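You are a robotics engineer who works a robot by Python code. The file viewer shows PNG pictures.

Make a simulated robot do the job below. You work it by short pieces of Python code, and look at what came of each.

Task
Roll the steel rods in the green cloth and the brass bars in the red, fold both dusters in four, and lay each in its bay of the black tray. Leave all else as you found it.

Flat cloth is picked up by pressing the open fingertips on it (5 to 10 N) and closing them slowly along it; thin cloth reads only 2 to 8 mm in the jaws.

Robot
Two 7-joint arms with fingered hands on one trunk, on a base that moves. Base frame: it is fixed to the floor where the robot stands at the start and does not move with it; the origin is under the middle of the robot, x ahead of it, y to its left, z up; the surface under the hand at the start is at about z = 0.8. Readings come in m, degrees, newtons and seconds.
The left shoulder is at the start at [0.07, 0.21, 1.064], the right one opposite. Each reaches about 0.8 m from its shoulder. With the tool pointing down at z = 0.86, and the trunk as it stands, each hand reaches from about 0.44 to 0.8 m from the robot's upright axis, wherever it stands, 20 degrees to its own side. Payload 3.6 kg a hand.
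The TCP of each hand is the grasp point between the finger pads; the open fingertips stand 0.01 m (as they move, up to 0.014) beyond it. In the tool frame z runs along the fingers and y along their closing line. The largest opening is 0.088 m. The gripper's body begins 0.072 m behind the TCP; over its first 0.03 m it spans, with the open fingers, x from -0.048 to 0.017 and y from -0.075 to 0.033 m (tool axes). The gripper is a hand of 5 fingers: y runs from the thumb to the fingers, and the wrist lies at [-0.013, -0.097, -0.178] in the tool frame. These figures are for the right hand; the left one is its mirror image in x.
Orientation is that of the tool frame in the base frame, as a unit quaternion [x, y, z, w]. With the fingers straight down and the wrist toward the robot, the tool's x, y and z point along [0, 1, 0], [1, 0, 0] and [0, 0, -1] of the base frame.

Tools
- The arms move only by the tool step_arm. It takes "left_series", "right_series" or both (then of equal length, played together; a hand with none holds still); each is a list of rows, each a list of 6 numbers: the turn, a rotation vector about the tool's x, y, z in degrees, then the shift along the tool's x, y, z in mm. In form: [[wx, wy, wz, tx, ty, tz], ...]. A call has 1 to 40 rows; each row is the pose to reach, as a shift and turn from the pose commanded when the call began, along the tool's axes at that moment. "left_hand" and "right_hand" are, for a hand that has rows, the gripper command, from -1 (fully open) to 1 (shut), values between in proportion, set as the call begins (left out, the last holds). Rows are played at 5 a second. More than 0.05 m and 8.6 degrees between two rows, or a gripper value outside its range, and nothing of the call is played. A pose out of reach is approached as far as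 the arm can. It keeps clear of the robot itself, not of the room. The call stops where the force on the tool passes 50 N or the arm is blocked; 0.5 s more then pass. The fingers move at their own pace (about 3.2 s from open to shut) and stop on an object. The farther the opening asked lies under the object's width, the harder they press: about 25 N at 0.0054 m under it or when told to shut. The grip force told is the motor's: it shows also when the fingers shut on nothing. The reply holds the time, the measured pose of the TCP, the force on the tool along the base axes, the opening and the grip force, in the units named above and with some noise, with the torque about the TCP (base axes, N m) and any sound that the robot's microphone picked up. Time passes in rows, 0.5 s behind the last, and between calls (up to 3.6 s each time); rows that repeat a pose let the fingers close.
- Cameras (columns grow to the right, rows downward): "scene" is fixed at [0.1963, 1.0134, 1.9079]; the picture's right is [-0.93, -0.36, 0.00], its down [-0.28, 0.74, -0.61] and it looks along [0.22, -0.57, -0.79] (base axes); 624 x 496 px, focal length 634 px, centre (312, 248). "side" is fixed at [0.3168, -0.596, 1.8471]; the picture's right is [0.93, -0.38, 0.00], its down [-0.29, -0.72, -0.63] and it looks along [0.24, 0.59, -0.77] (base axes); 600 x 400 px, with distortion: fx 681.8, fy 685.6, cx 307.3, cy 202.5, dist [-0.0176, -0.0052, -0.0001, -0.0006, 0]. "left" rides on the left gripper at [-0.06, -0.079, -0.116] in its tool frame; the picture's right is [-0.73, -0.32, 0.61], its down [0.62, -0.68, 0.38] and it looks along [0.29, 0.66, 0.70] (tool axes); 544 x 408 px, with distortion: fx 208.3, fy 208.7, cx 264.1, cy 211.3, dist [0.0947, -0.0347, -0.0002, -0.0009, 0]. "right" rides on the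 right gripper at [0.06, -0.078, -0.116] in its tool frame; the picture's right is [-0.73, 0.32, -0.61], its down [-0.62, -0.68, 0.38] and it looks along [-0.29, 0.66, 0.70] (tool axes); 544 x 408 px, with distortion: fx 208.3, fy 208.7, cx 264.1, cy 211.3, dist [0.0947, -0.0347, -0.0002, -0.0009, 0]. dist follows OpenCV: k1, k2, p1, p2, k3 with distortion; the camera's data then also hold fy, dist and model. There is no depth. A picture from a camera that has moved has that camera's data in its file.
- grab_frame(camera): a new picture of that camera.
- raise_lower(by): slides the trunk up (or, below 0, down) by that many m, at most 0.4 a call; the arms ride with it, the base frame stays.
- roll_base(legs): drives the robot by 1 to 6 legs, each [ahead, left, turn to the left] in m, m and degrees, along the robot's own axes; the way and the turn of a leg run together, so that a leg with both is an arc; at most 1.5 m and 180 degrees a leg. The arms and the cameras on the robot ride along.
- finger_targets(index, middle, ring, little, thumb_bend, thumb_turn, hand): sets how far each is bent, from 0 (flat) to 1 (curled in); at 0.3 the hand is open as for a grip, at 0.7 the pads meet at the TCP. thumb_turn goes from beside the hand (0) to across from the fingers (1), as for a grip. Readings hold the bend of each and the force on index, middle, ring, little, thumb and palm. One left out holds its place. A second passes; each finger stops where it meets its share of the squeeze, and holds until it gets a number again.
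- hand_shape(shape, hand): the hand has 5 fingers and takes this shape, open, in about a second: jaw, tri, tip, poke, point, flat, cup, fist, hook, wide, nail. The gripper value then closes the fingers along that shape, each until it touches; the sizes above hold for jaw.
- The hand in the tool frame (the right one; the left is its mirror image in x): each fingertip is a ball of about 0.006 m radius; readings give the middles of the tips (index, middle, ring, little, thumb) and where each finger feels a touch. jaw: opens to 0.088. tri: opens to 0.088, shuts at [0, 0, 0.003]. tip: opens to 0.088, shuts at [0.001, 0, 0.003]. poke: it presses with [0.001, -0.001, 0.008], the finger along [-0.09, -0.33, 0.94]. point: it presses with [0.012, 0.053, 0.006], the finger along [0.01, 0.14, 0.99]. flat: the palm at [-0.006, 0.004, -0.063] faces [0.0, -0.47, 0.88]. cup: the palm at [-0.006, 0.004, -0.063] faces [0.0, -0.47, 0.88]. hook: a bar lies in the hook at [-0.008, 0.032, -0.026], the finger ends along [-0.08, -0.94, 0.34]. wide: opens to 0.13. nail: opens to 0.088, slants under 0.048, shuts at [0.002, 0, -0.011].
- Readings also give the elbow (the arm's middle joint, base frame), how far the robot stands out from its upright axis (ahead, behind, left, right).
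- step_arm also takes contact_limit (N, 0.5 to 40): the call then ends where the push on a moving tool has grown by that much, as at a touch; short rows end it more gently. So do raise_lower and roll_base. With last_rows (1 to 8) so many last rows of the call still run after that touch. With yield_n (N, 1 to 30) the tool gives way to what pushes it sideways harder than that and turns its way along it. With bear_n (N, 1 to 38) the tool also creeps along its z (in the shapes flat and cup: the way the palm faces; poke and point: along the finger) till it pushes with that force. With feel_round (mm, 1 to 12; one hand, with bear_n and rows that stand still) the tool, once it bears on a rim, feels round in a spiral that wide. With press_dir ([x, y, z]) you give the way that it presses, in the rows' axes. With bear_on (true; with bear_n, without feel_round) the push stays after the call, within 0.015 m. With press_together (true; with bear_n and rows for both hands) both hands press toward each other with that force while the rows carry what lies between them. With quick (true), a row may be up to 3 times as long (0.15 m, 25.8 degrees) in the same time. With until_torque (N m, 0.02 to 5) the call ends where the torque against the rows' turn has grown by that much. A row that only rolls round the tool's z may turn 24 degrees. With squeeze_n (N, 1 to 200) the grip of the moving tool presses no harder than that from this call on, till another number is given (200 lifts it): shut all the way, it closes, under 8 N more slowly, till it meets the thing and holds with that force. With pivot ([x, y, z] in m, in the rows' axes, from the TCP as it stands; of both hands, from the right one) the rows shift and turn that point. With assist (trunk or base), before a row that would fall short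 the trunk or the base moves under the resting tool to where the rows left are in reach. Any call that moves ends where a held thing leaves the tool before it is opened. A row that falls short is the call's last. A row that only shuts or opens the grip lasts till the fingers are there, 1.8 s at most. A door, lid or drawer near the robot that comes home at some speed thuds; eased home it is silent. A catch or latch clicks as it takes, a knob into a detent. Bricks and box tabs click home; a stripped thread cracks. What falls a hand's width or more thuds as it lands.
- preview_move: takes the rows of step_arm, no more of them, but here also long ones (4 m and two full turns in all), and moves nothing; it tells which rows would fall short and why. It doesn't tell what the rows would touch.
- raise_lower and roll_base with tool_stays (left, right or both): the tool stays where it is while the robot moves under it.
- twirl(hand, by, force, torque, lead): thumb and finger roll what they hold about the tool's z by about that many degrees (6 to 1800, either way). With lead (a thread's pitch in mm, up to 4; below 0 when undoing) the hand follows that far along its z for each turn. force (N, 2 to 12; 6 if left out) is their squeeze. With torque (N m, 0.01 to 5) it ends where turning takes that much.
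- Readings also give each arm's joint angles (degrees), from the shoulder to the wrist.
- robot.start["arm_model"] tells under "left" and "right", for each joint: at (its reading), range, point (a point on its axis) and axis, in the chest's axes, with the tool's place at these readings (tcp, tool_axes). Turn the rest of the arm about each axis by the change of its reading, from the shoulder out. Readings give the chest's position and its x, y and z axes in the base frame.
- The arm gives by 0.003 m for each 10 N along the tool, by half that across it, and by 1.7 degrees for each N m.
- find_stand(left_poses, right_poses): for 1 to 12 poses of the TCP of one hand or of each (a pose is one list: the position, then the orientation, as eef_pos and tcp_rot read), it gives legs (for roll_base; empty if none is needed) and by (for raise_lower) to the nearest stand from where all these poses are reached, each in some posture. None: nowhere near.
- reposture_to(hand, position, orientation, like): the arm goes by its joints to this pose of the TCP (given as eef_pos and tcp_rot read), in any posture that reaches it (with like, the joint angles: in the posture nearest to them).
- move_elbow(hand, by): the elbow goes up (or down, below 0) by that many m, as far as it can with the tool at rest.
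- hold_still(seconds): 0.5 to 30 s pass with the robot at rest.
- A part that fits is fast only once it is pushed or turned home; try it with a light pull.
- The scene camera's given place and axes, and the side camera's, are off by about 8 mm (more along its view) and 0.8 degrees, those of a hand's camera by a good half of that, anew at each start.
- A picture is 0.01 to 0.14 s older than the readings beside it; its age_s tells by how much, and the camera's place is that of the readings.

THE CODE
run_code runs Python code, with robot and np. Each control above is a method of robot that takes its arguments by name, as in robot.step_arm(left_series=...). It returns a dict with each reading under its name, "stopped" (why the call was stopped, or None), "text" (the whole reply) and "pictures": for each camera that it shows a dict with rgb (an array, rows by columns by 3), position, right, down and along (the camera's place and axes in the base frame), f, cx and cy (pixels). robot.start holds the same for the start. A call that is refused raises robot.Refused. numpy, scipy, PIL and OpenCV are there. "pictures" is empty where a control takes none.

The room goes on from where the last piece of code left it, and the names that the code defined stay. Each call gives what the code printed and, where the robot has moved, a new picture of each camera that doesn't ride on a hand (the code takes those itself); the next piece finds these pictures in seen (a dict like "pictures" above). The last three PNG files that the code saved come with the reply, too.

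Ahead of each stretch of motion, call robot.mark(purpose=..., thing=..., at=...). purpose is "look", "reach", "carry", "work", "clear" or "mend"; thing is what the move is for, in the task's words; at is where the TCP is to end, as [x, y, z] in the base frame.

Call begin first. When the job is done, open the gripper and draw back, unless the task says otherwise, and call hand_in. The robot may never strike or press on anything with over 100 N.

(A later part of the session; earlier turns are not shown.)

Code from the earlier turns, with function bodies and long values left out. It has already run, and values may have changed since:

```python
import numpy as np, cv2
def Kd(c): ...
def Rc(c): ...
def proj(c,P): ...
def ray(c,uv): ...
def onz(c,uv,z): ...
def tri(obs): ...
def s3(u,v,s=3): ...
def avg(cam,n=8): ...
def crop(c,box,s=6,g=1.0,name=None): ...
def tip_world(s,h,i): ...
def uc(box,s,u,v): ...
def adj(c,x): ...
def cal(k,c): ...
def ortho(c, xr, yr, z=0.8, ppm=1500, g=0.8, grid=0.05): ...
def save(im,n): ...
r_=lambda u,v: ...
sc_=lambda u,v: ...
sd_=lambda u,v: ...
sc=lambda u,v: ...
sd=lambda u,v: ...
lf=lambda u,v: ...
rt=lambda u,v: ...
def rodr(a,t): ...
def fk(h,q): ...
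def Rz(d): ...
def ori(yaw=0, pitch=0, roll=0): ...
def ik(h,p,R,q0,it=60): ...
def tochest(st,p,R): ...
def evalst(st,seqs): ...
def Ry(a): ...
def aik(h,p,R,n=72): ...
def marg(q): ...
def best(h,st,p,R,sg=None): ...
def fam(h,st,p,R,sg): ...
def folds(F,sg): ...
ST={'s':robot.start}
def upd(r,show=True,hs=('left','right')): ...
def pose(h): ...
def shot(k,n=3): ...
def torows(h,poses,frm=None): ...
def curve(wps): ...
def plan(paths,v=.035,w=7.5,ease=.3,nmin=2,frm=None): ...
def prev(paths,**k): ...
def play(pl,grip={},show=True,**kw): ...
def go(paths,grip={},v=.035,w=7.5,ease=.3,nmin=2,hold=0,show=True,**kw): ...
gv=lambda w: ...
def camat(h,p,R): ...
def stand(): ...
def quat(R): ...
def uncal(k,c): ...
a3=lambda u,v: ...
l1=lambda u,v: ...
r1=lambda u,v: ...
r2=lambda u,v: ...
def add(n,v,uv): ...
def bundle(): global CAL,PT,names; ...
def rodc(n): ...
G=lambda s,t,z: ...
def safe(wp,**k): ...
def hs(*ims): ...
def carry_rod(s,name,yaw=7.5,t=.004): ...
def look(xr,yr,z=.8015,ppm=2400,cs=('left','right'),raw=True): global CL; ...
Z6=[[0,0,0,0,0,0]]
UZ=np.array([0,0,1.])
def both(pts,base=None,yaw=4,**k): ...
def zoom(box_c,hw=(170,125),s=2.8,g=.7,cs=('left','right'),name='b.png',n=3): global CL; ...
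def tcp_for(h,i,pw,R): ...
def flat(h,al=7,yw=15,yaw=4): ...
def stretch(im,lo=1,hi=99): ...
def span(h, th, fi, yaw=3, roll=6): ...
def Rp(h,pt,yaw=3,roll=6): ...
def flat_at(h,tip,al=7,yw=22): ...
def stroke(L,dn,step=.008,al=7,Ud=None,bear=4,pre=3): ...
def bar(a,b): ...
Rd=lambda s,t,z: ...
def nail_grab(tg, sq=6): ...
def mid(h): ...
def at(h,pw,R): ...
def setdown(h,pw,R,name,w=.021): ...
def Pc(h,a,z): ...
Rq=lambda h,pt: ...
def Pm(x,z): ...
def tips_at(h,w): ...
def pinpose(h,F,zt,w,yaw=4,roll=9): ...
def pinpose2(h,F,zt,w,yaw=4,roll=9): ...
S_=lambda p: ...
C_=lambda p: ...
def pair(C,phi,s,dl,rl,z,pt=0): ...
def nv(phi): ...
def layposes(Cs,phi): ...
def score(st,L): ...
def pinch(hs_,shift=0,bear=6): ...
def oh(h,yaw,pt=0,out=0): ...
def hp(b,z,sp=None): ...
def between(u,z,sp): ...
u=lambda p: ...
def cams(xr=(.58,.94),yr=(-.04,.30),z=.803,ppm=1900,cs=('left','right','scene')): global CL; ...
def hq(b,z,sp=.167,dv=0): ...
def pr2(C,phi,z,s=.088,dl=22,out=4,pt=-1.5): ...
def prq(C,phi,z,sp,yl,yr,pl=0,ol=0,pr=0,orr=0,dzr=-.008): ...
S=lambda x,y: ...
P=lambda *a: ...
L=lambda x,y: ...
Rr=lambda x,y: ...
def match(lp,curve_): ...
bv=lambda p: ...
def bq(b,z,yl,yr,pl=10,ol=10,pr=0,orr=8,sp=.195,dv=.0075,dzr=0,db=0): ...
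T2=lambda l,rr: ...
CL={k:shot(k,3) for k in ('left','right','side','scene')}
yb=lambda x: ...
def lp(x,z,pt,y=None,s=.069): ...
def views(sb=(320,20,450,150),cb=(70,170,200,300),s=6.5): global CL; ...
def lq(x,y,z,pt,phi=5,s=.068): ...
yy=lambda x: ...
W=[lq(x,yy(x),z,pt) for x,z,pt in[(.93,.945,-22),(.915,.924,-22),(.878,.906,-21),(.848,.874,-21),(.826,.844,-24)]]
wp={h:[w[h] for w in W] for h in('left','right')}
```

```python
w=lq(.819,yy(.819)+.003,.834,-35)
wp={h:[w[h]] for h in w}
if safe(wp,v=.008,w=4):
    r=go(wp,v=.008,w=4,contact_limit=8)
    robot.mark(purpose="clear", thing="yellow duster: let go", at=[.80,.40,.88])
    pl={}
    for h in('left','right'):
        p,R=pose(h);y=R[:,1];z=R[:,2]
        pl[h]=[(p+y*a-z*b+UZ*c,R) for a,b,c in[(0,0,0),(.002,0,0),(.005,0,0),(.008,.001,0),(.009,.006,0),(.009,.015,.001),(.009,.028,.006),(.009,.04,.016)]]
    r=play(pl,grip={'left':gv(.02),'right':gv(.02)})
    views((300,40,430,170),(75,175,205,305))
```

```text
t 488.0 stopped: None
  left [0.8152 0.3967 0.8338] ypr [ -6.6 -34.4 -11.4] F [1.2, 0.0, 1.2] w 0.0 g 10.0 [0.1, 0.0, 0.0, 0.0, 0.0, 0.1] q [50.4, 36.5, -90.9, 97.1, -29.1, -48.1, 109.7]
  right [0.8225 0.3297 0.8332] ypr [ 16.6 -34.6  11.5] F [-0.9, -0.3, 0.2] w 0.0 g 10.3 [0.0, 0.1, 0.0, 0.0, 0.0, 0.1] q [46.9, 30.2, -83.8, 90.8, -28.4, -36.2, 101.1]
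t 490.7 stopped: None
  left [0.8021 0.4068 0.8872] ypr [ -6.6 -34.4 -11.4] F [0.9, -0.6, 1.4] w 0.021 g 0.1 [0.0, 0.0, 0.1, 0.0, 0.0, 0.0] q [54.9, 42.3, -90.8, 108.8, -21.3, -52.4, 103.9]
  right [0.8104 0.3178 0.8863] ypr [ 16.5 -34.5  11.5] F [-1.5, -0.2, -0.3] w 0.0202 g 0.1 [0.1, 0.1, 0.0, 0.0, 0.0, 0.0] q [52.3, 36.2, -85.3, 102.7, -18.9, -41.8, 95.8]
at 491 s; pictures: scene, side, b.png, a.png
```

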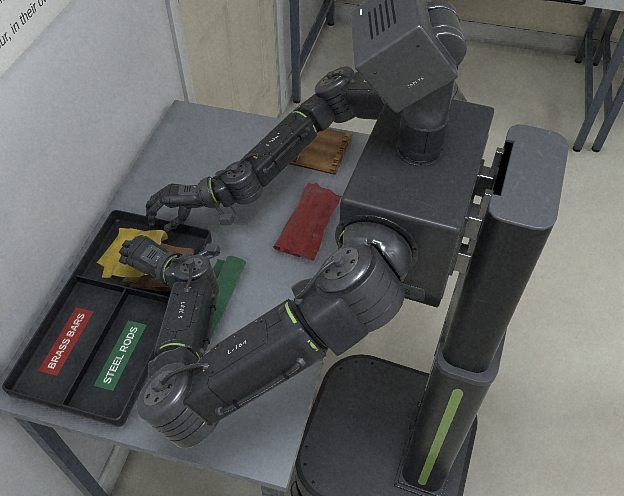

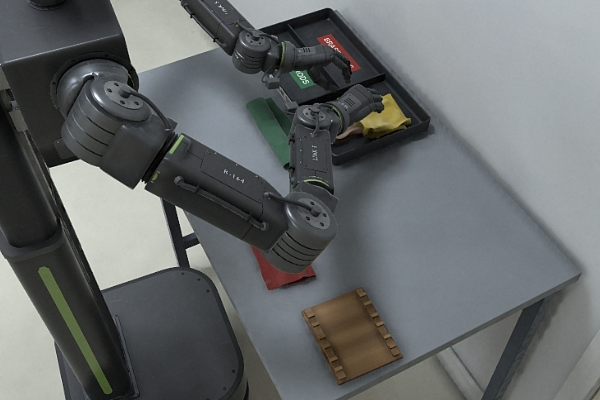

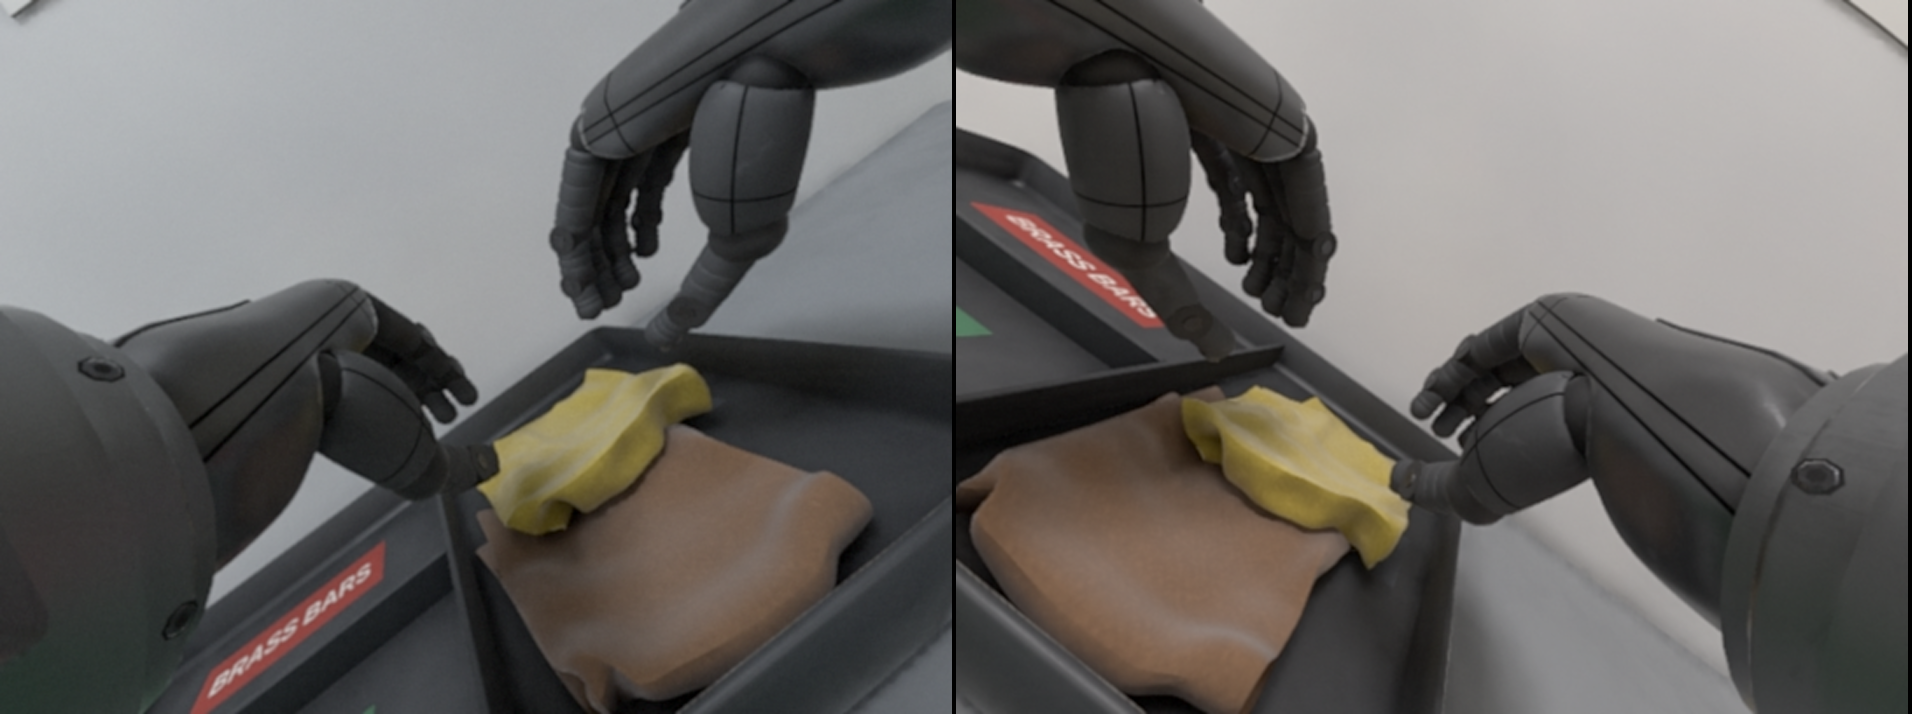

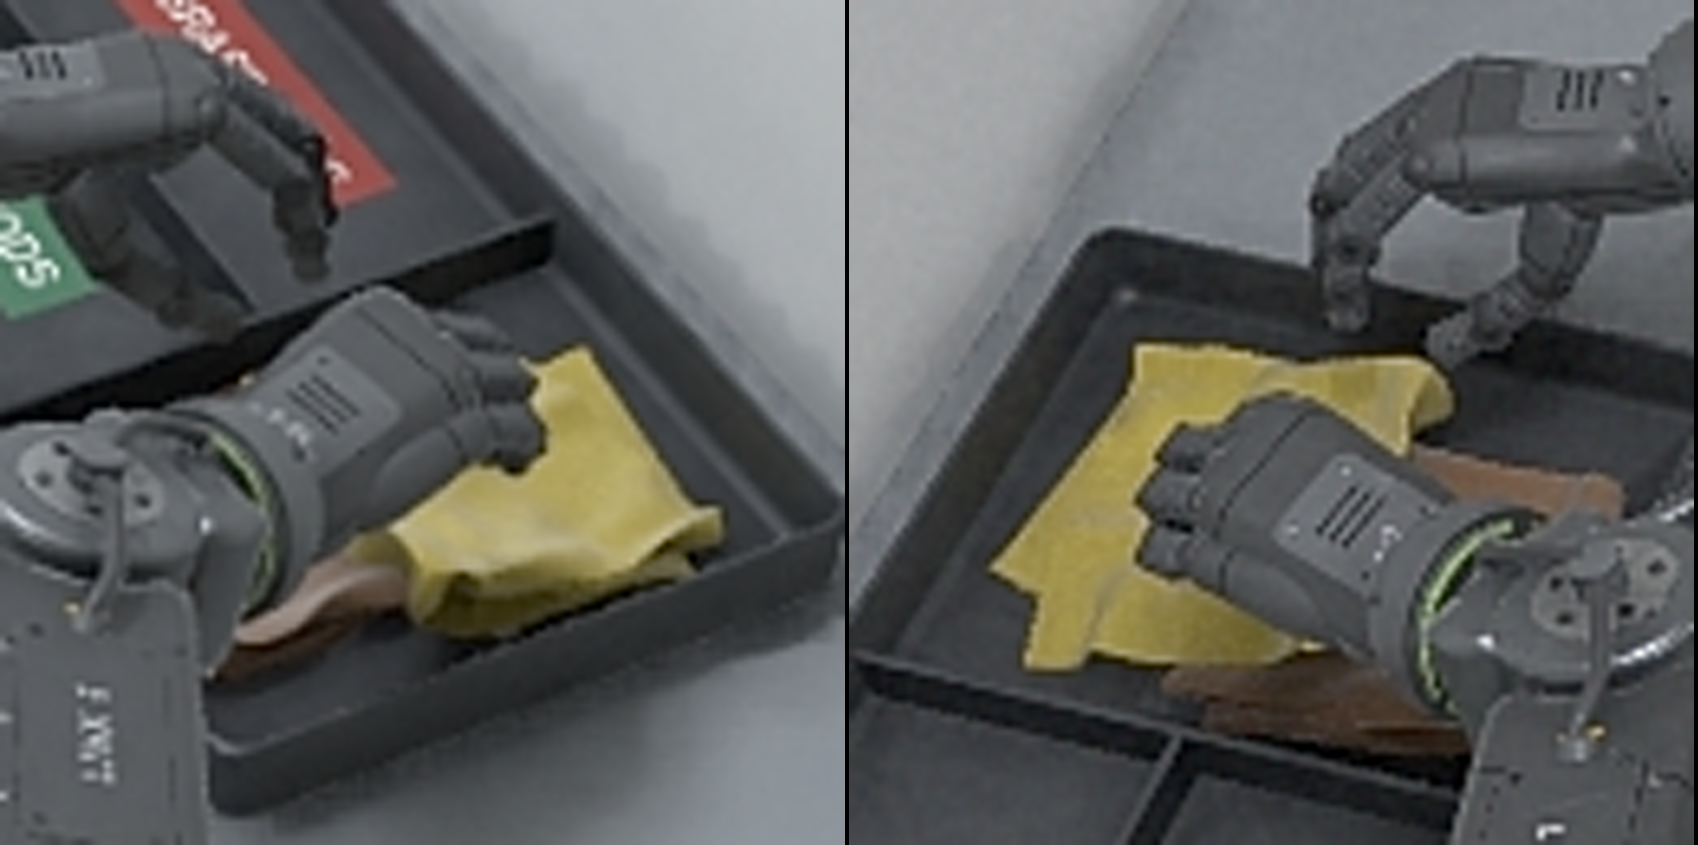

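```python
print('yl ridge L',T2((505,505),(1185,403)),'R',T2((690,368),(1400,512)),'mid',T2((600,455),(1295,478)))
print('brown corner',T2((868,500),(1272,668)))
CL={k:shot(k,6) for k in ('left','right','side','scene')}
save(hs(*[ortho(CL[k],(.44,.74),(-.02,.54),z=.812,ppm=1600,grid=.02) for k in ('side','scene')]),'a.png')
save(hs(crop(CL['side'],(215,170,335,300),6.5,.75),crop(CL['scene'],(160,160,360,360),4.2,.75)),'b.png')
```

```text
yl ridge L (array([0.7994, 0.4111, 0.8417]), [array([3.7, 4. ]), array([ 3.5, -4.6])]) R (array([0.8089, 0.3072, 0.851 ]), [array([-3.3, -3.5]), array([-2.9,  4.1])]) mid (array([0.8273, 0.359 , 0.8208]), [array([0.1, 0.1]), array([ 0.1, -0.1])])
brown corner (array([0.7476, 0.3132, 0.8235]), [array([-12.1,  -9.6]), array([-9.9, 13.5])])
at 491 s; pictures: a.png, b.png
```

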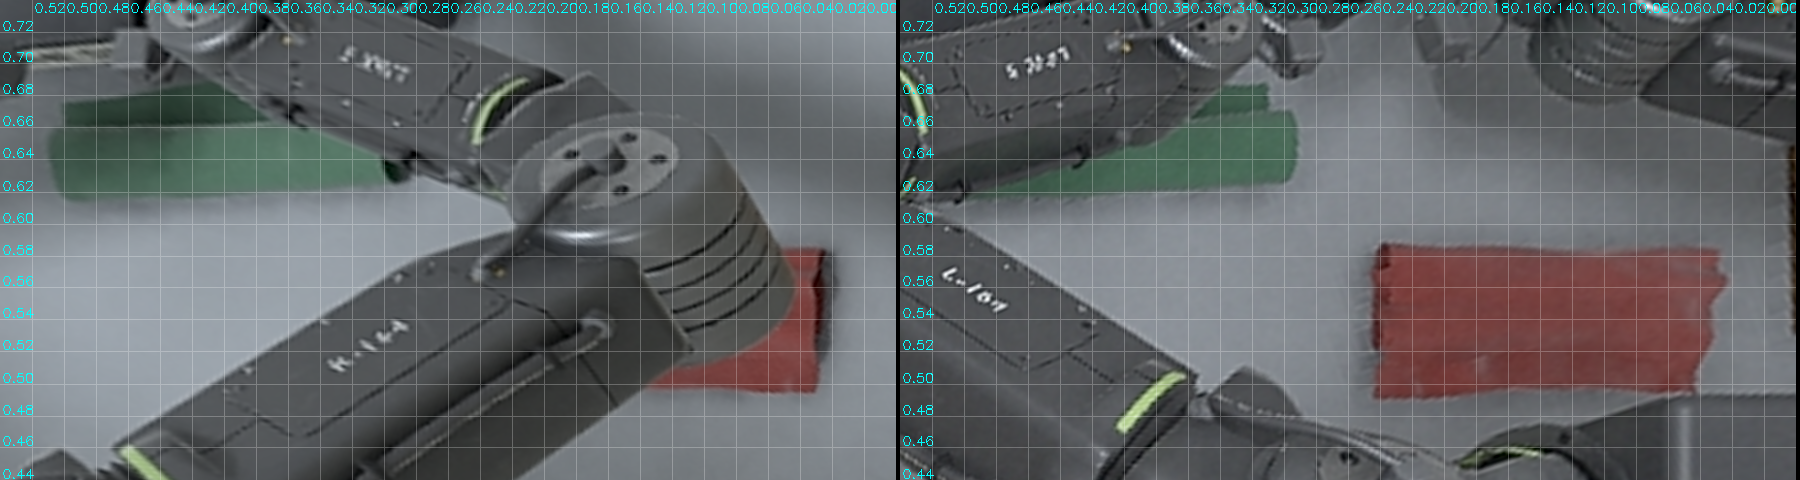

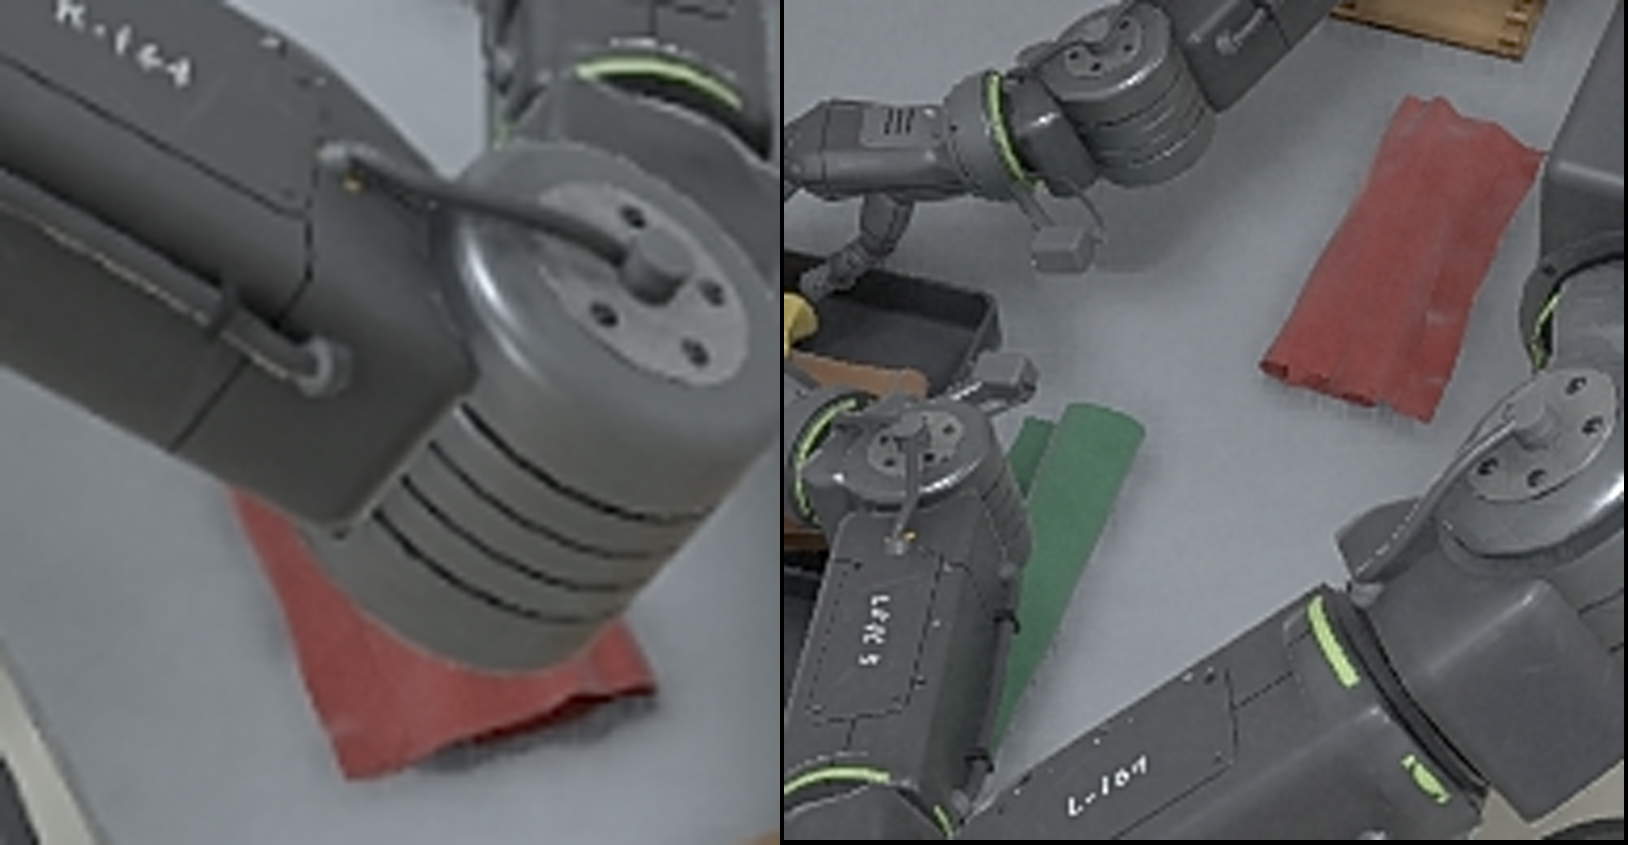

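```python
def clr(x,y,hd,leg=(.41,.69),rc=.10):
    q=np.abs(Rz(-hd)[:2,:2]@(np.array(leg)-(x,y)))-(.27-rc)
    return np.linalg.norm(np.maximum(q,0))+min(q.max(),0)-rc-.025
def rp(x,y,z,phi,pt=0,s=.10,dl=12,out=7): return pr2((x,y),phi,z,s=s,dl=dl,out=out,pt=pt)
PG=[rp(.642,.405,.812,3),rp(.66,.42,.92,3),rp(.81,.588,.89,5),rp(.755,.583,.817,5,15)]
res=[]
for x in(.10,.14,.18):
  for y in(.33,.37,.41):
    for hd in(0,10,20):
        c=clr(x,y,hd)
        if c<.025: continue
        m=[fam(h,(x,y,hd,.14),*w[h],-1)[0] for w in PG for h in w]
        res.append((min(m),x,y,hd,round(c,3),m))
for q in sorted(res,reverse=True)[:8]: print(q)
print('now',[fam(h,stand(),*w[h],-1)[0] for w in PG for h in w])
```

```text
(23, 0.14, 0.41, 10, np.float64(0.031), [31, 32, 31, 26, 43, 28, 36, 23])
(21, 0.18, 0.37, 10, np.float64(0.029), [29, 24, 28, 21, 44, 26, 39, 22])
(17, 0.18, 0.33, 20, np.float64(0.067), [35, 19, 32, 17, 38, 33, 34, 30])
(14, 0.18, 0.37, 20, np.float64(0.039), [32, 21, 32, 14, 37, 33, 33, 32])
(9, 0.18, 0.33, 10, np.float64(0.062), [31, 23, 29, 22, 45, 16, 37, 9])
(-99, 0.18, 0.37, 0, np.float64(0.037), [27, 26, 22, 26, 43, 3, 40, -99])
(-99, 0.18, 0.33, 0, np.float64(0.074), [29, 26, 21, 27, 46, -99, 39, -99])
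(-99, 0.14, 0.41, 20, np.float64(0.054), [29, 27, 31, 19, 13, 36, -99, 36])
now [18, 18, 8, 21, 45, 8, 37, 4]
at 491 s; pictures: none, as the robot has not moved
```

```python
PR=[rp(.915,.598,.87,5,-15),rp(.88,.595,.817,5,0)]
res=[]
for x in(.20,.23,.26):
  for y in(.30,.33,.36):
    for hd in(10,16,22):
        c=clr(x,y,hd)
        if c<.025: continue
        m=[fam(h,(x,y,hd,.14),*w[h],-1)[0] for w in PG+PR for h in w]
        res.append((min(m),x,y,hd,round(c,3),m))
for q in sorted(res,reverse=True)[:8]: print(q)
PK=[rp(.548,.136,.812,0),rp(.58,.15,.92,0)]
res=[]
for x in(.04,.08,.12):
  for y in(.14,.20,.26):
    for hd in(-10,0,10):
        m=[fam(h,(x,y,hd,.14),*w[h],-1)[0] for w in PK for h in w]
        res.append((min(m),x,y,hd,m))
for q in sorted(res,reverse=True)[:10]: print(q)
```

```text
(9, 0.26, 0.3, 16, np.float64(0.058), [25, 9, 16, 11, 45, 25, 36, 23, 46, 19, 36, 11])
(7, 0.26, 0.33, 16, np.float64(0.028), [26, 9, 17, 7, 44, 29, 38, 27, 48, 27, 42, 22])
(5, 0.26, 0.33, 10, np.float64(0.039), [21, 11, 12, 12, 42, 24, 38, 21, 58, 15, 49, 5])
(-99, 0.26, 0.3, 22, np.float64(0.053), [29, 8, 21, 7, 44, 28, 38, 28, 30, 31, -99, 26])
(-99, 0.26, 0.3, 10, np.float64(0.068), [21, 12, 12, 15, 44, 19, 40, 15, 56, -99, 49, -99])
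(-99, 0.23, 0.33, 22, np.float64(0.038), [30, 11, 28, 7, 43, 29, 36, 31, -99, 34, -99, 29])
(-99, 0.23, 0.33, 16, np.float64(0.038), [29, 13, 23, 12, 44, 29, 39, 27, 32, 21, -99, 11])
(-99, 0.23, 0.33, 10, np.float64(0.043), [27, 16, 18, 17, 43, 23, 37, 19, 47, -99, 37, -99])
(30, 0.04, 0.2, 0, [30, 37, 30, 31])
(30, 0.04, 0.14, 0, [32, 32, 32, 30])
(28, 0.04, 0.26, 0, [28, 39, 30, 33])
(28, 0.04, 0.2, 10, [30, 32, 31, 28])
(28, 0.04, 0.14, -10, [28, 34, 28, 34])
(26, 0.08, 0.14, 0, [27, 28, 27, 26])
(26, 0.04, 0.2, -10, [26, 37, 26, 35])
(26, 0.04, 0.14, 10, [34, 29, 33, 26])
(25, 0.04, 0.26, -10, [25, 40, 25, 36])
(24, 0.08, 0.26, 0, [24, 31, 25, 26])
at 491 s; pictures: none, as the robot has not moved
```

```python
for dl,out,pt0 in[(12,7,0),(14,7,4)]:
    W=[rp(.72,.41,.90,3,-12,dl=dl,out=out),rp(.645,.405,.865,3,pt0,dl=dl,out=out),rp(.642,.405,.812,3,pt0,dl=dl,out=out),rp(.655,.415,.88,3,pt0,dl=dl,out=out),rp(.72,.50,.905,4,pt0,dl=dl,out=out),rp(.805,.588,.885,5,pt0,dl=dl,out=out),rp(.755,.583,.817,5,pt0+10,dl=dl,out=out)]
    wp={h:[w[h] for w in W] for h in('left','right')}
    print(dl,out,pt0,safe(wp,v=.035,w=7))
```

```text
12 7 0 True
14 7 4 True
at 491 s; pictures: scene, side
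```

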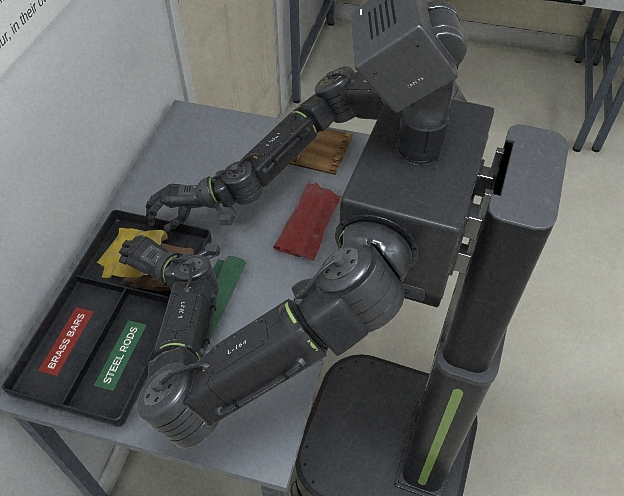

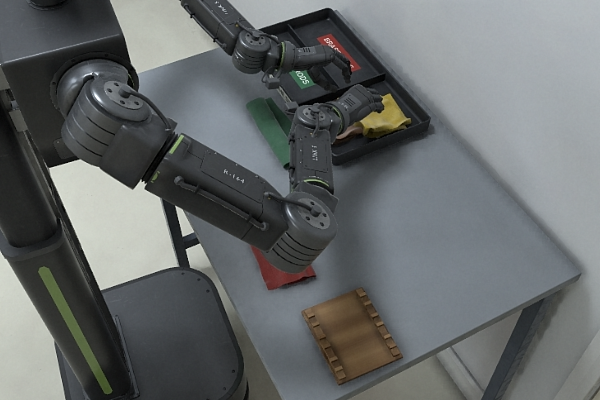

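```python
W=[rp(.725,.39,.905,4,-17,s=.095,dl=15,out=8),rp(.644,.405,.872,3,0)]
wp={h:[w[h] for w in W] for h in('left','right')}
if safe(wp,v=.022,w=6):
    robot.mark(purpose="reach", thing="green roll of steel rods", at=[.64,.455,.812])
    r=go(wp,grip={'left':gv(.06),'right':gv(.06)},v=.022,w=6)
    cams((.58,.74),(.27,.55),z=.812,ppm=3200,cs=('left','right'))
```

```text
t 494.0 stopped: None
  left [0.6412 0.4551 0.8725] ypr [-8.7  0.  -7.1] F [0.5, 0.1, 0.2] w 0.0594 g 0.0 [0.0, 0.0, 0.0, 0.0, 0.0, 0.0] q [64.4, 55.8, -98.2, 134.8, 21.7, -66.9, 87.2]
  right [0.647  0.3559 0.8725] ypr [15.1 -0.   7. ] F [-0.3, 0.1, 0.7] w 0.0596 g 0.0 [0.0, 0.1, 0.0, 0.0, 0.0, 0.0] q [65.2, 27.8, -97.1, 122.7, 24.6, -77.2, 89.9]
at 494 s; pictures: scene, side, a.png, b.png
```

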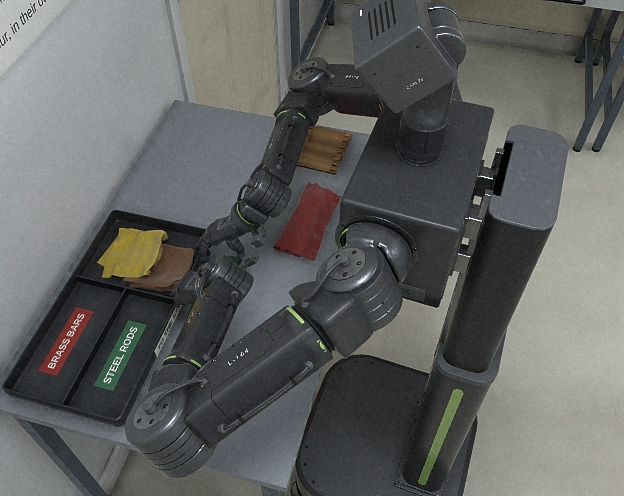

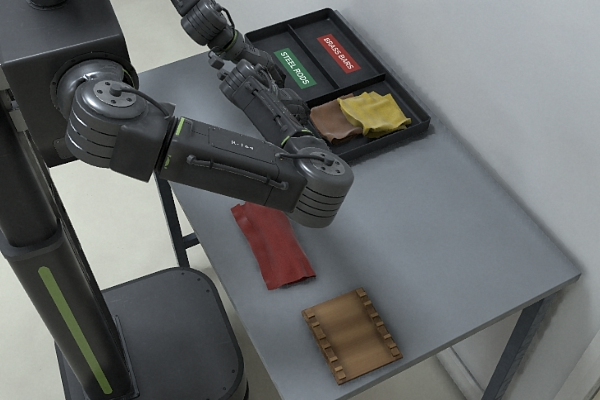

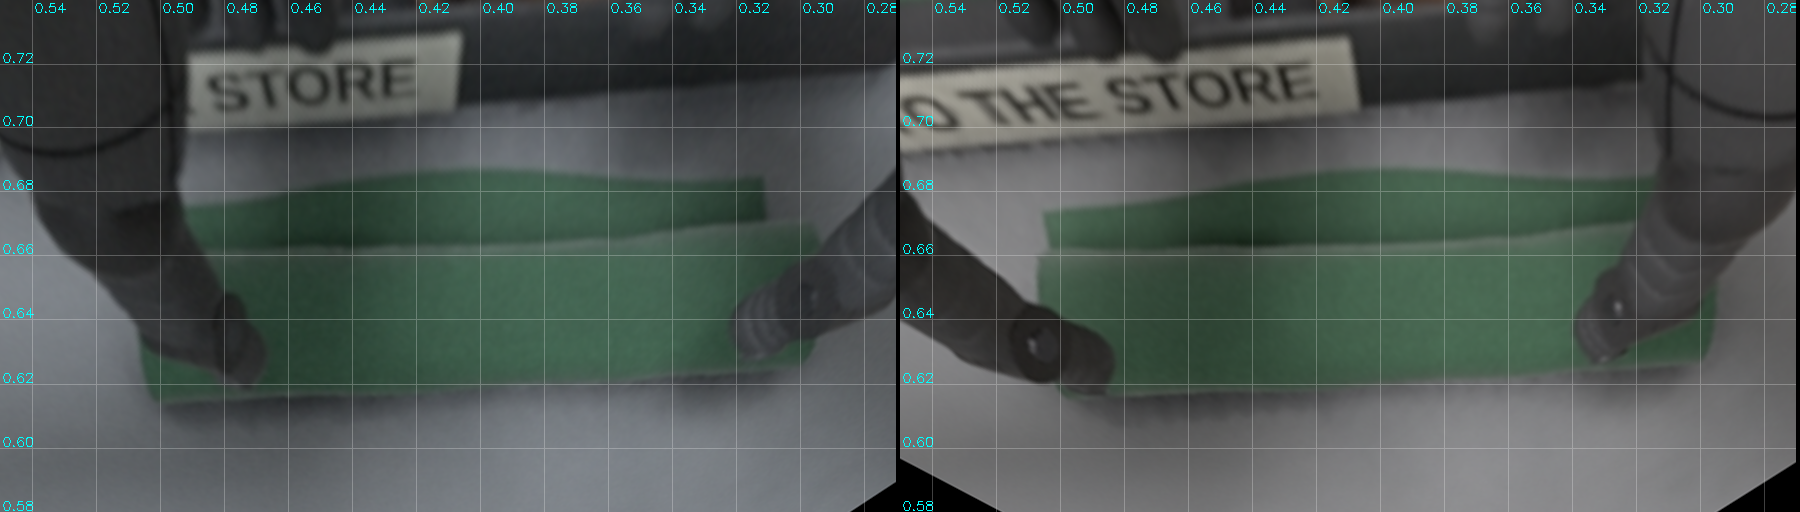

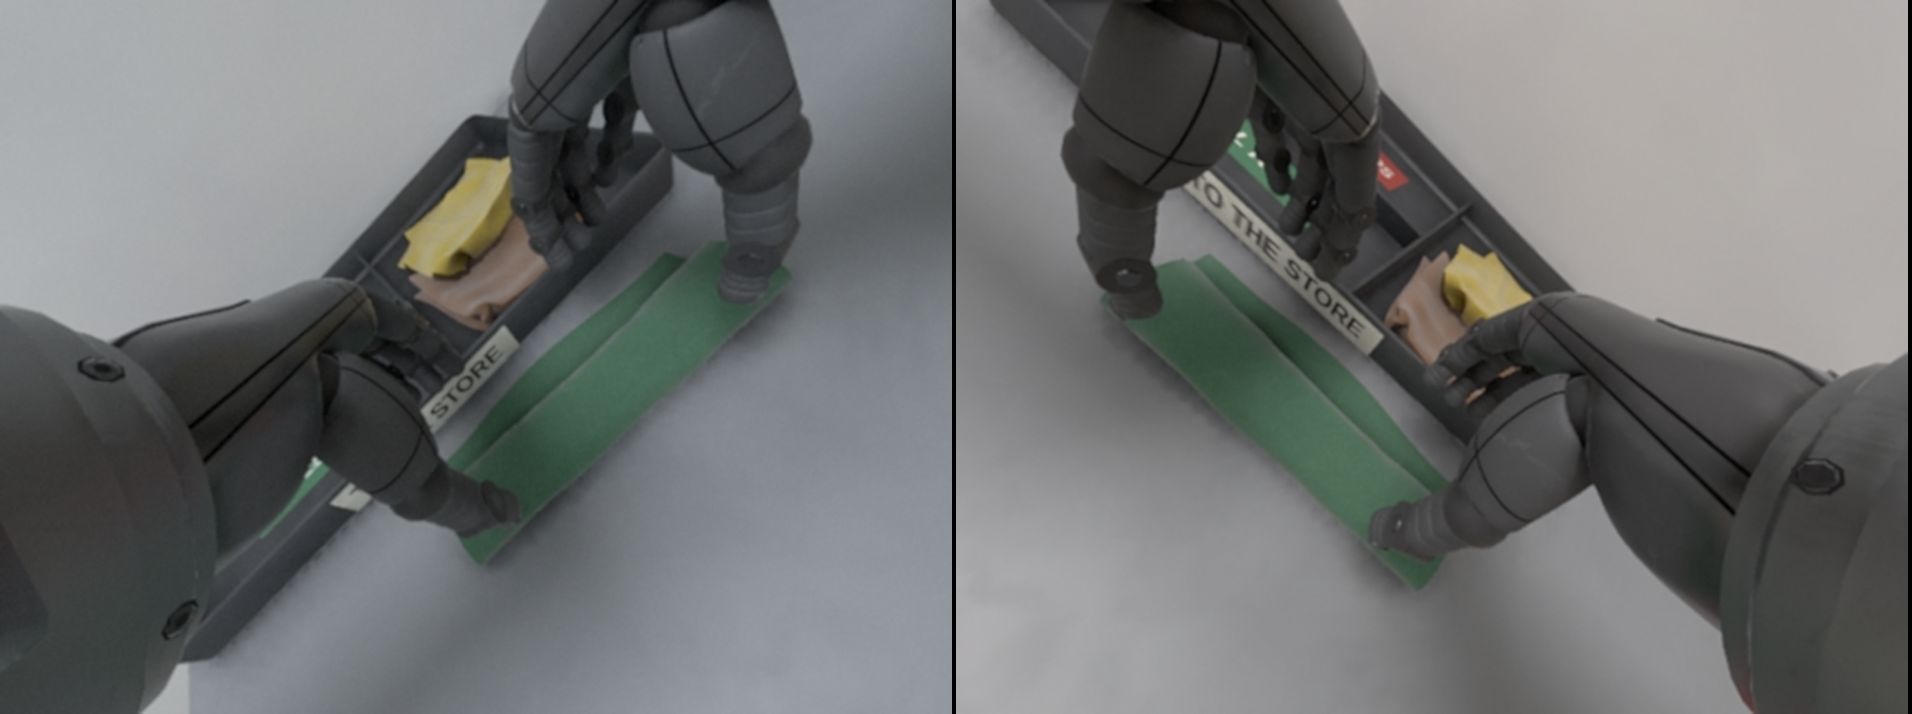

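```python
w=rp(.641,.402,.8118,3,0,s=.096,dl=12,out=7)
for h in w:
    T=np.array(ST['s'][h+'_fingertips']);print(h,((w[h][1]@T.T).T+w[h][0]).round(4)[[0,1,2,4]])
wp={h:[w[h]] for h in w}
if safe(wp,v=.012,w=5):
    r=go(wp,v=.012,w=5,contact_limit=10)
    r=upd(robot.step_arm(left_series=Z6*12,right_series=Z6*12,left_hand=1,right_hand=1,bear_n=2.5,squeeze_n=12))
    for h in w: print([tip_world(r,h,i).round(4) for i in (0,1,2,4)])
    zoom(P(.641,.402,.81),hw=(150,115),s=3.0)
```

```text
left [[0.6728 0.4394 0.8086]
 [0.6749 0.453  0.8079]
 [0.6782 0.4661 0.8095]
 [0.6019 0.4556 0.8095]]
right [[0.6778 0.3681 0.8098]
 [0.6805 0.3552 0.8065]
 [0.6844 0.3413 0.8082]
 [0.6077 0.3443 0.8093]]
t 497.0 stopped: None
  left [0.6387 0.4502 0.8119] ypr [-9.2  0.  -7.1] F [-0.6, -0.9, 0.2] w 0.0594 g 0.1 [0.0, 0.1, 0.0, 0.0, 0.0, 0.0] q [56.5, 52.2, -100.4, 126.6, 12.0, -61.7, 89.6]
  right [0.6437 0.3532 0.8116] ypr [15.1 -0.   7. ] F [-0.3, -0.1, 1.5] w 0.0596 g 0.1 [0.0, 0.0, 0.0, 0.0, 0.1, 0.1] q [61.3, 26.8, -103.8, 115.8, 16.5, -70.3, 93.6]
t 502.4 stopped: None
  left [0.6384 0.4493 0.8157] ypr [-9.4 -0.1 -7.2] F [-0.4, -3.3, 4.8] w 0.0258 g 11.8 [0.6, 0.0, 0.1, 0.1, 0.2, 0.0] q [56.7, 52.4, -100.1, 127.1, 12.4, -61.8, 89.3]
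  right [0.6436 0.3536 0.8172] ypr [15.2  0.1  7.1] F [-0.4, 2.5, 5.8] w 0.0185 g 5.6 [0.2, 0.1, 0.0, 0.0, 0.4, 0.0] q [61.8, 27.0, -103.3, 116.5, 17.4, -70.6, 93.3]
[array([0.6539, 0.4396, 0.8124]), array([0.656 , 0.4553, 0.8119]), array([0.6544, 0.4699, 0.8115]), array([0.6101, 0.4525, 0.8129])]
[array([0.6548, 0.3616, 0.8138]), array([0.6554, 0.3485, 0.8114]), array([0.6549, 0.332 , 0.8129]), array([0.6109, 0.3481, 0.8154])]
left box 161 89 s 3.0
right box 64 94 s 3.0
at 503 s; pictures: scene, side, b.png
```

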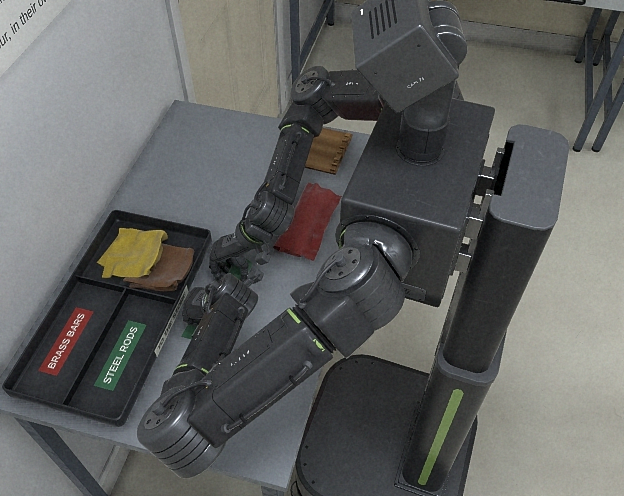

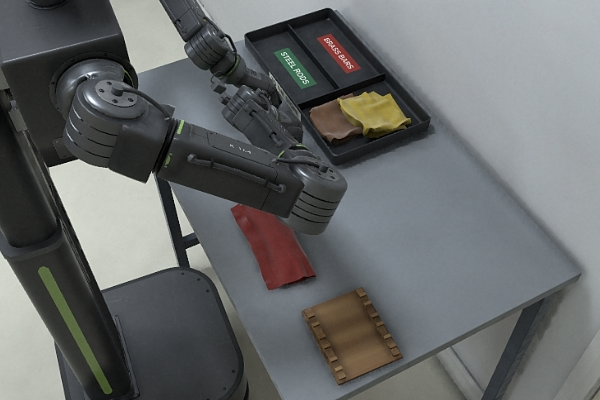

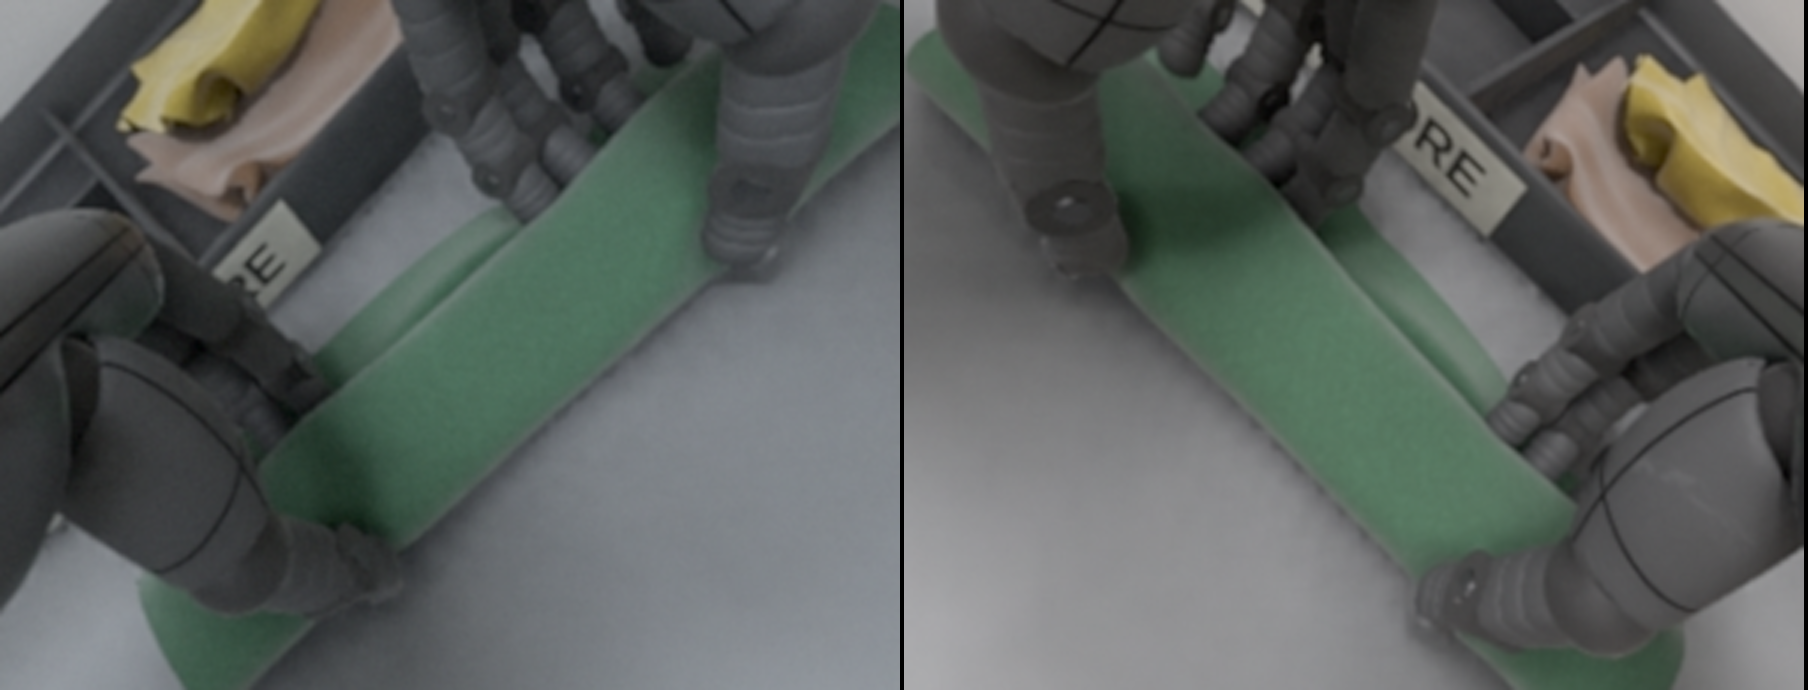

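```python
robot.mark(purpose="mend", thing="green roll: seat the fingertips lower", at=[.636,.45,.811])
w=rp(.6355,.402,.8108,3,0,s=.095,dl=12,out=7)
pl={}
for h in w:
    p,R=pose(h)
    pl[h]=[(p+(w[h][0]-p)*t,w[h][1]) for t in(0,.15,.45,.8,1,1)]
r=play(pl,grip={'left':gv(.04),'right':gv(.04)})
for h in w: print([tip_world(r,h,i).round(4) for i in (0,1,2,4)])
```

```text
t 504.8 stopped: None
  left [0.6335 0.45   0.8108] ypr [-8.9 -0.1 -6.9] F [1.2, -0.6, 4.6] w 0.0406 g 0.0 [0.0, 1.8, 0.1, 0.0, 0.0, 0.0] q [55.5, 52.3, -100.2, 127.3, 10.7, -62.8, 90.1]
  right [0.6383 0.3537 0.8104] ypr [14.6 -0.1  6.9] F [0.4, -0.1, 4.8] w 0.0409 g 0.0 [0.0, 2.1, 0.0, 0.0, 0.0, 0.1] q [60.4, 26.6, -103.7, 116.4, 15.6, -71.4, 94.3]
[array([0.6582, 0.4411, 0.8087]), array([0.662 , 0.4545, 0.8067]), array([0.6638, 0.4685, 0.8079]), array([0.607 , 0.4538, 0.8088])]
[array([0.662 , 0.3651, 0.8076]), array([0.6668, 0.3505, 0.8063]), array([0.6691, 0.3386, 0.8078]), array([0.6117, 0.347 , 0.8082])]
at 505 s; pictures: scene, side
```

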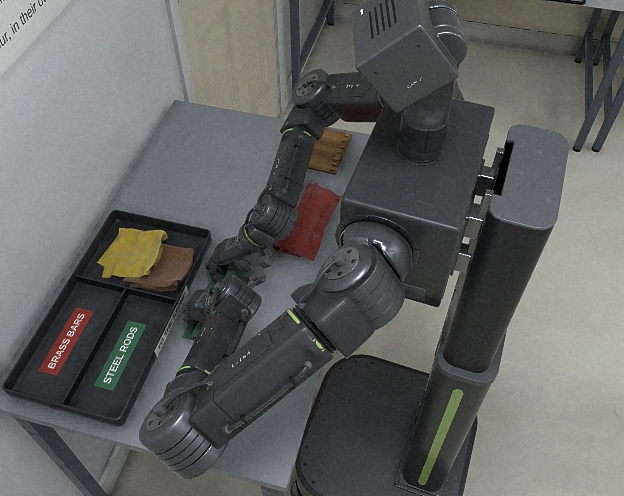

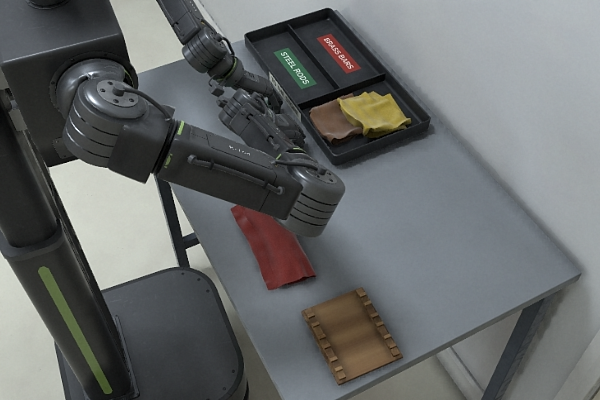

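```python
robot.mark(purpose="reach", thing="green roll of steel rods: grip", at=[.634,.45,.811])
r=upd(robot.step_arm(left_series=Z6*7,right_series=Z6*7,left_hand=1,right_hand=1,squeeze_n=13))
for h in w: print([tip_world(r,h,i).round(4) for i in (0,1,2,4)])
zoom(P(.636,.402,.81),hw=(150,115),s=3.0)
```

```text
t 508.8 stopped: None
  left [0.6331 0.4495 0.81  ] ypr [-9.1  0.  -6.9] F [-0.1, -1.1, 3.2] w 0.0154 g 12.9 [0.1, 0.6, 0.0, 0.0, 0.5, 0.1] q [55.5, 52.2, -100.2, 127.2, 10.9, -62.6, 90.0]
  right [0.638  0.354  0.8099] ypr [14.7  0.   6.9] F [1.4, 0.6, 3.4] w 0.0104 g 12.8 [0.1, 1.7, 0.0, 0.1, 0.3, 0.1] q [60.4, 26.6, -103.7, 116.4, 15.6, -71.4, 94.3]
[array([0.6451, 0.4428, 0.8076]), array([0.6437, 0.4569, 0.8056]), array([0.645 , 0.471 , 0.8076]), array([0.6201, 0.4506, 0.808 ])]
[array([0.6468, 0.3622, 0.8067]), array([0.6461, 0.3472, 0.8076]), array([0.6474, 0.333 , 0.8069]), array([0.6226, 0.3516, 0.808 ])]
left box 159 85 s 3.0
right box 68 89 s 3.0
at 509 s; pictures: scene, side, b.png
```

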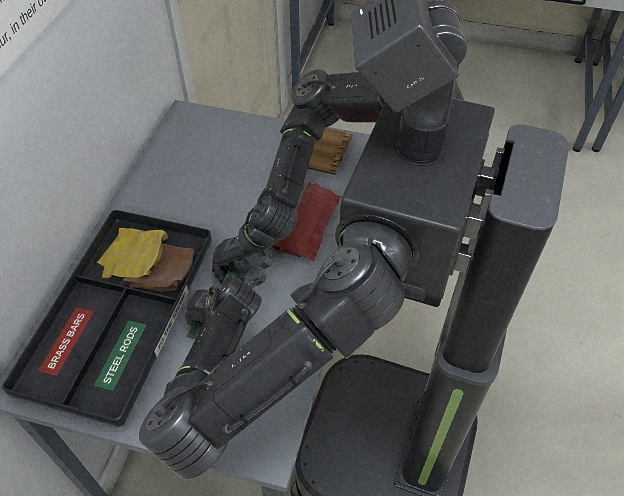

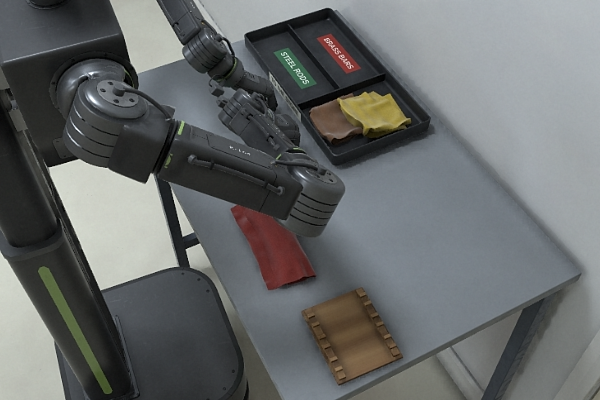

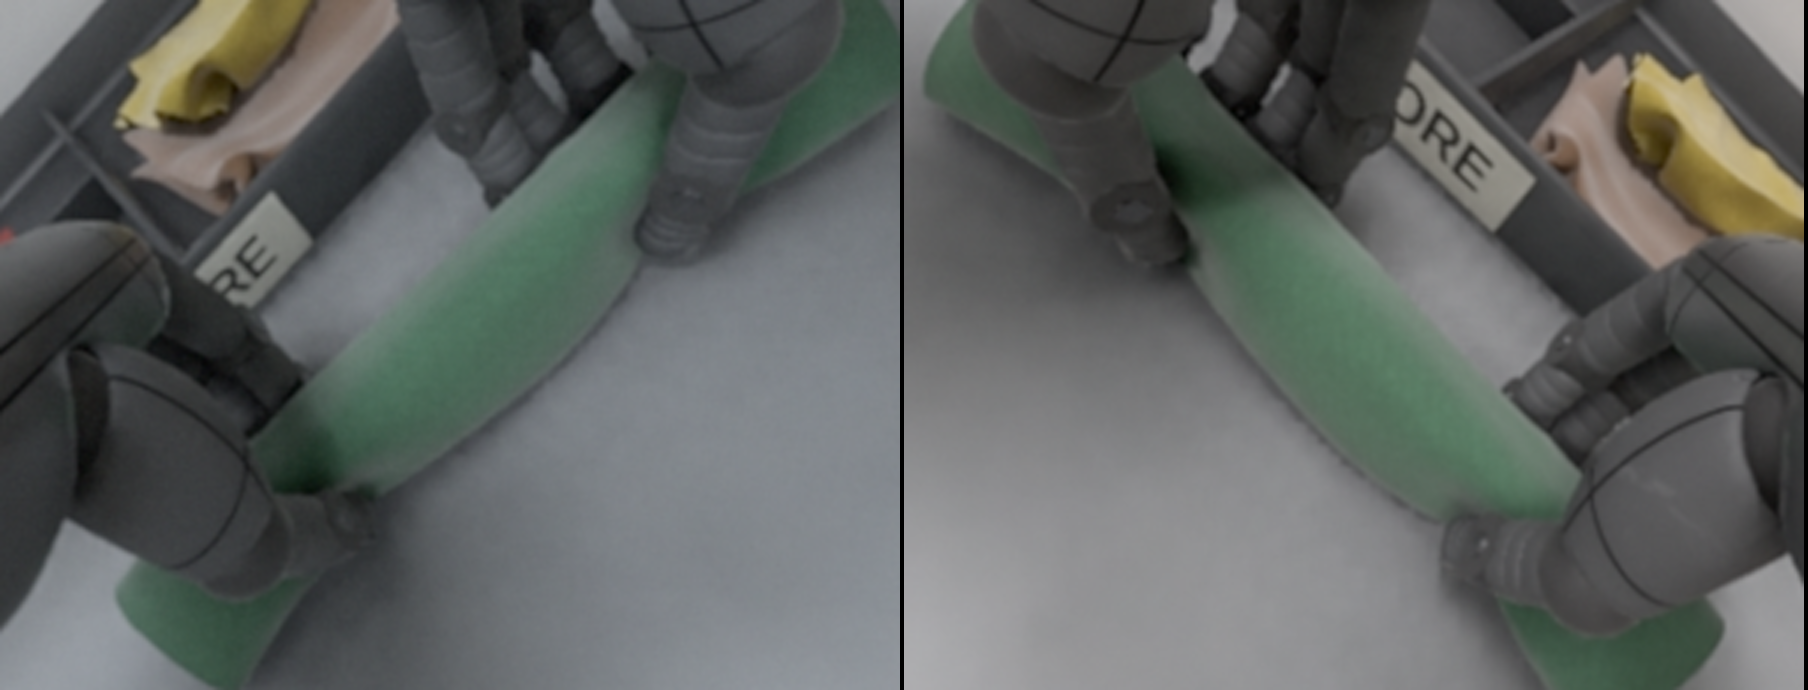

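```python
robot.mark(purpose="carry", thing="green roll to the STEEL RODS bay", at=[.745,.63,.817])
pl={h:[(pose(h)[0]+UZ*d,pose(h)[1]) for d in(.003,.008,.015,.023,.031,.036,.036,.036)] for h in('left','right')}
r=play(pl)
print(r['left_mean force'],r['right_mean force'])
for h in w: print([tip_world(r,h,i).round(4) for i in (0,1,2,4)])
views((220,70,350,200),(150,230,280,360))
```

```text
t 510.8 stopped: None
  left [0.633  0.4502 0.8447] ypr [-9.   0.2 -6.9] F [-1.1, -0.5, -2.1] w 0.0148 g 14.0 [0.0, 0.0, 0.1, 0.1, 0.3, 0.0] q [58.6, 54.1, -97.9, 132.4, 16.1, -66.2, 87.9]
  right [0.6379 0.3543 0.8446] ypr [14.7  0.1  6.9] F [0.2, -0.2, -1.5] w 0.0084 g 13.2 [0.1, 0.1, 0.1, 0.1, 0.1, 0.0] q [63.0, 27.4, -100.8, 121.1, 19.9, -75.5, 92.8]
[-0.93, -0.54, -2.09] [0.14, -0.02, -1.66]
[array([0.645 , 0.4435, 0.8423]), array([0.6432, 0.4585, 0.8404]), array([0.6449, 0.4717, 0.8423]), array([0.62  , 0.4513, 0.8427])]
[array([0.6467, 0.3625, 0.8413]), array([0.6452, 0.3474, 0.8396]), array([0.6473, 0.3333, 0.8417]), array([0.6217, 0.3518, 0.8426])]
at 511 s; pictures: scene, side, b.png, a.png
```

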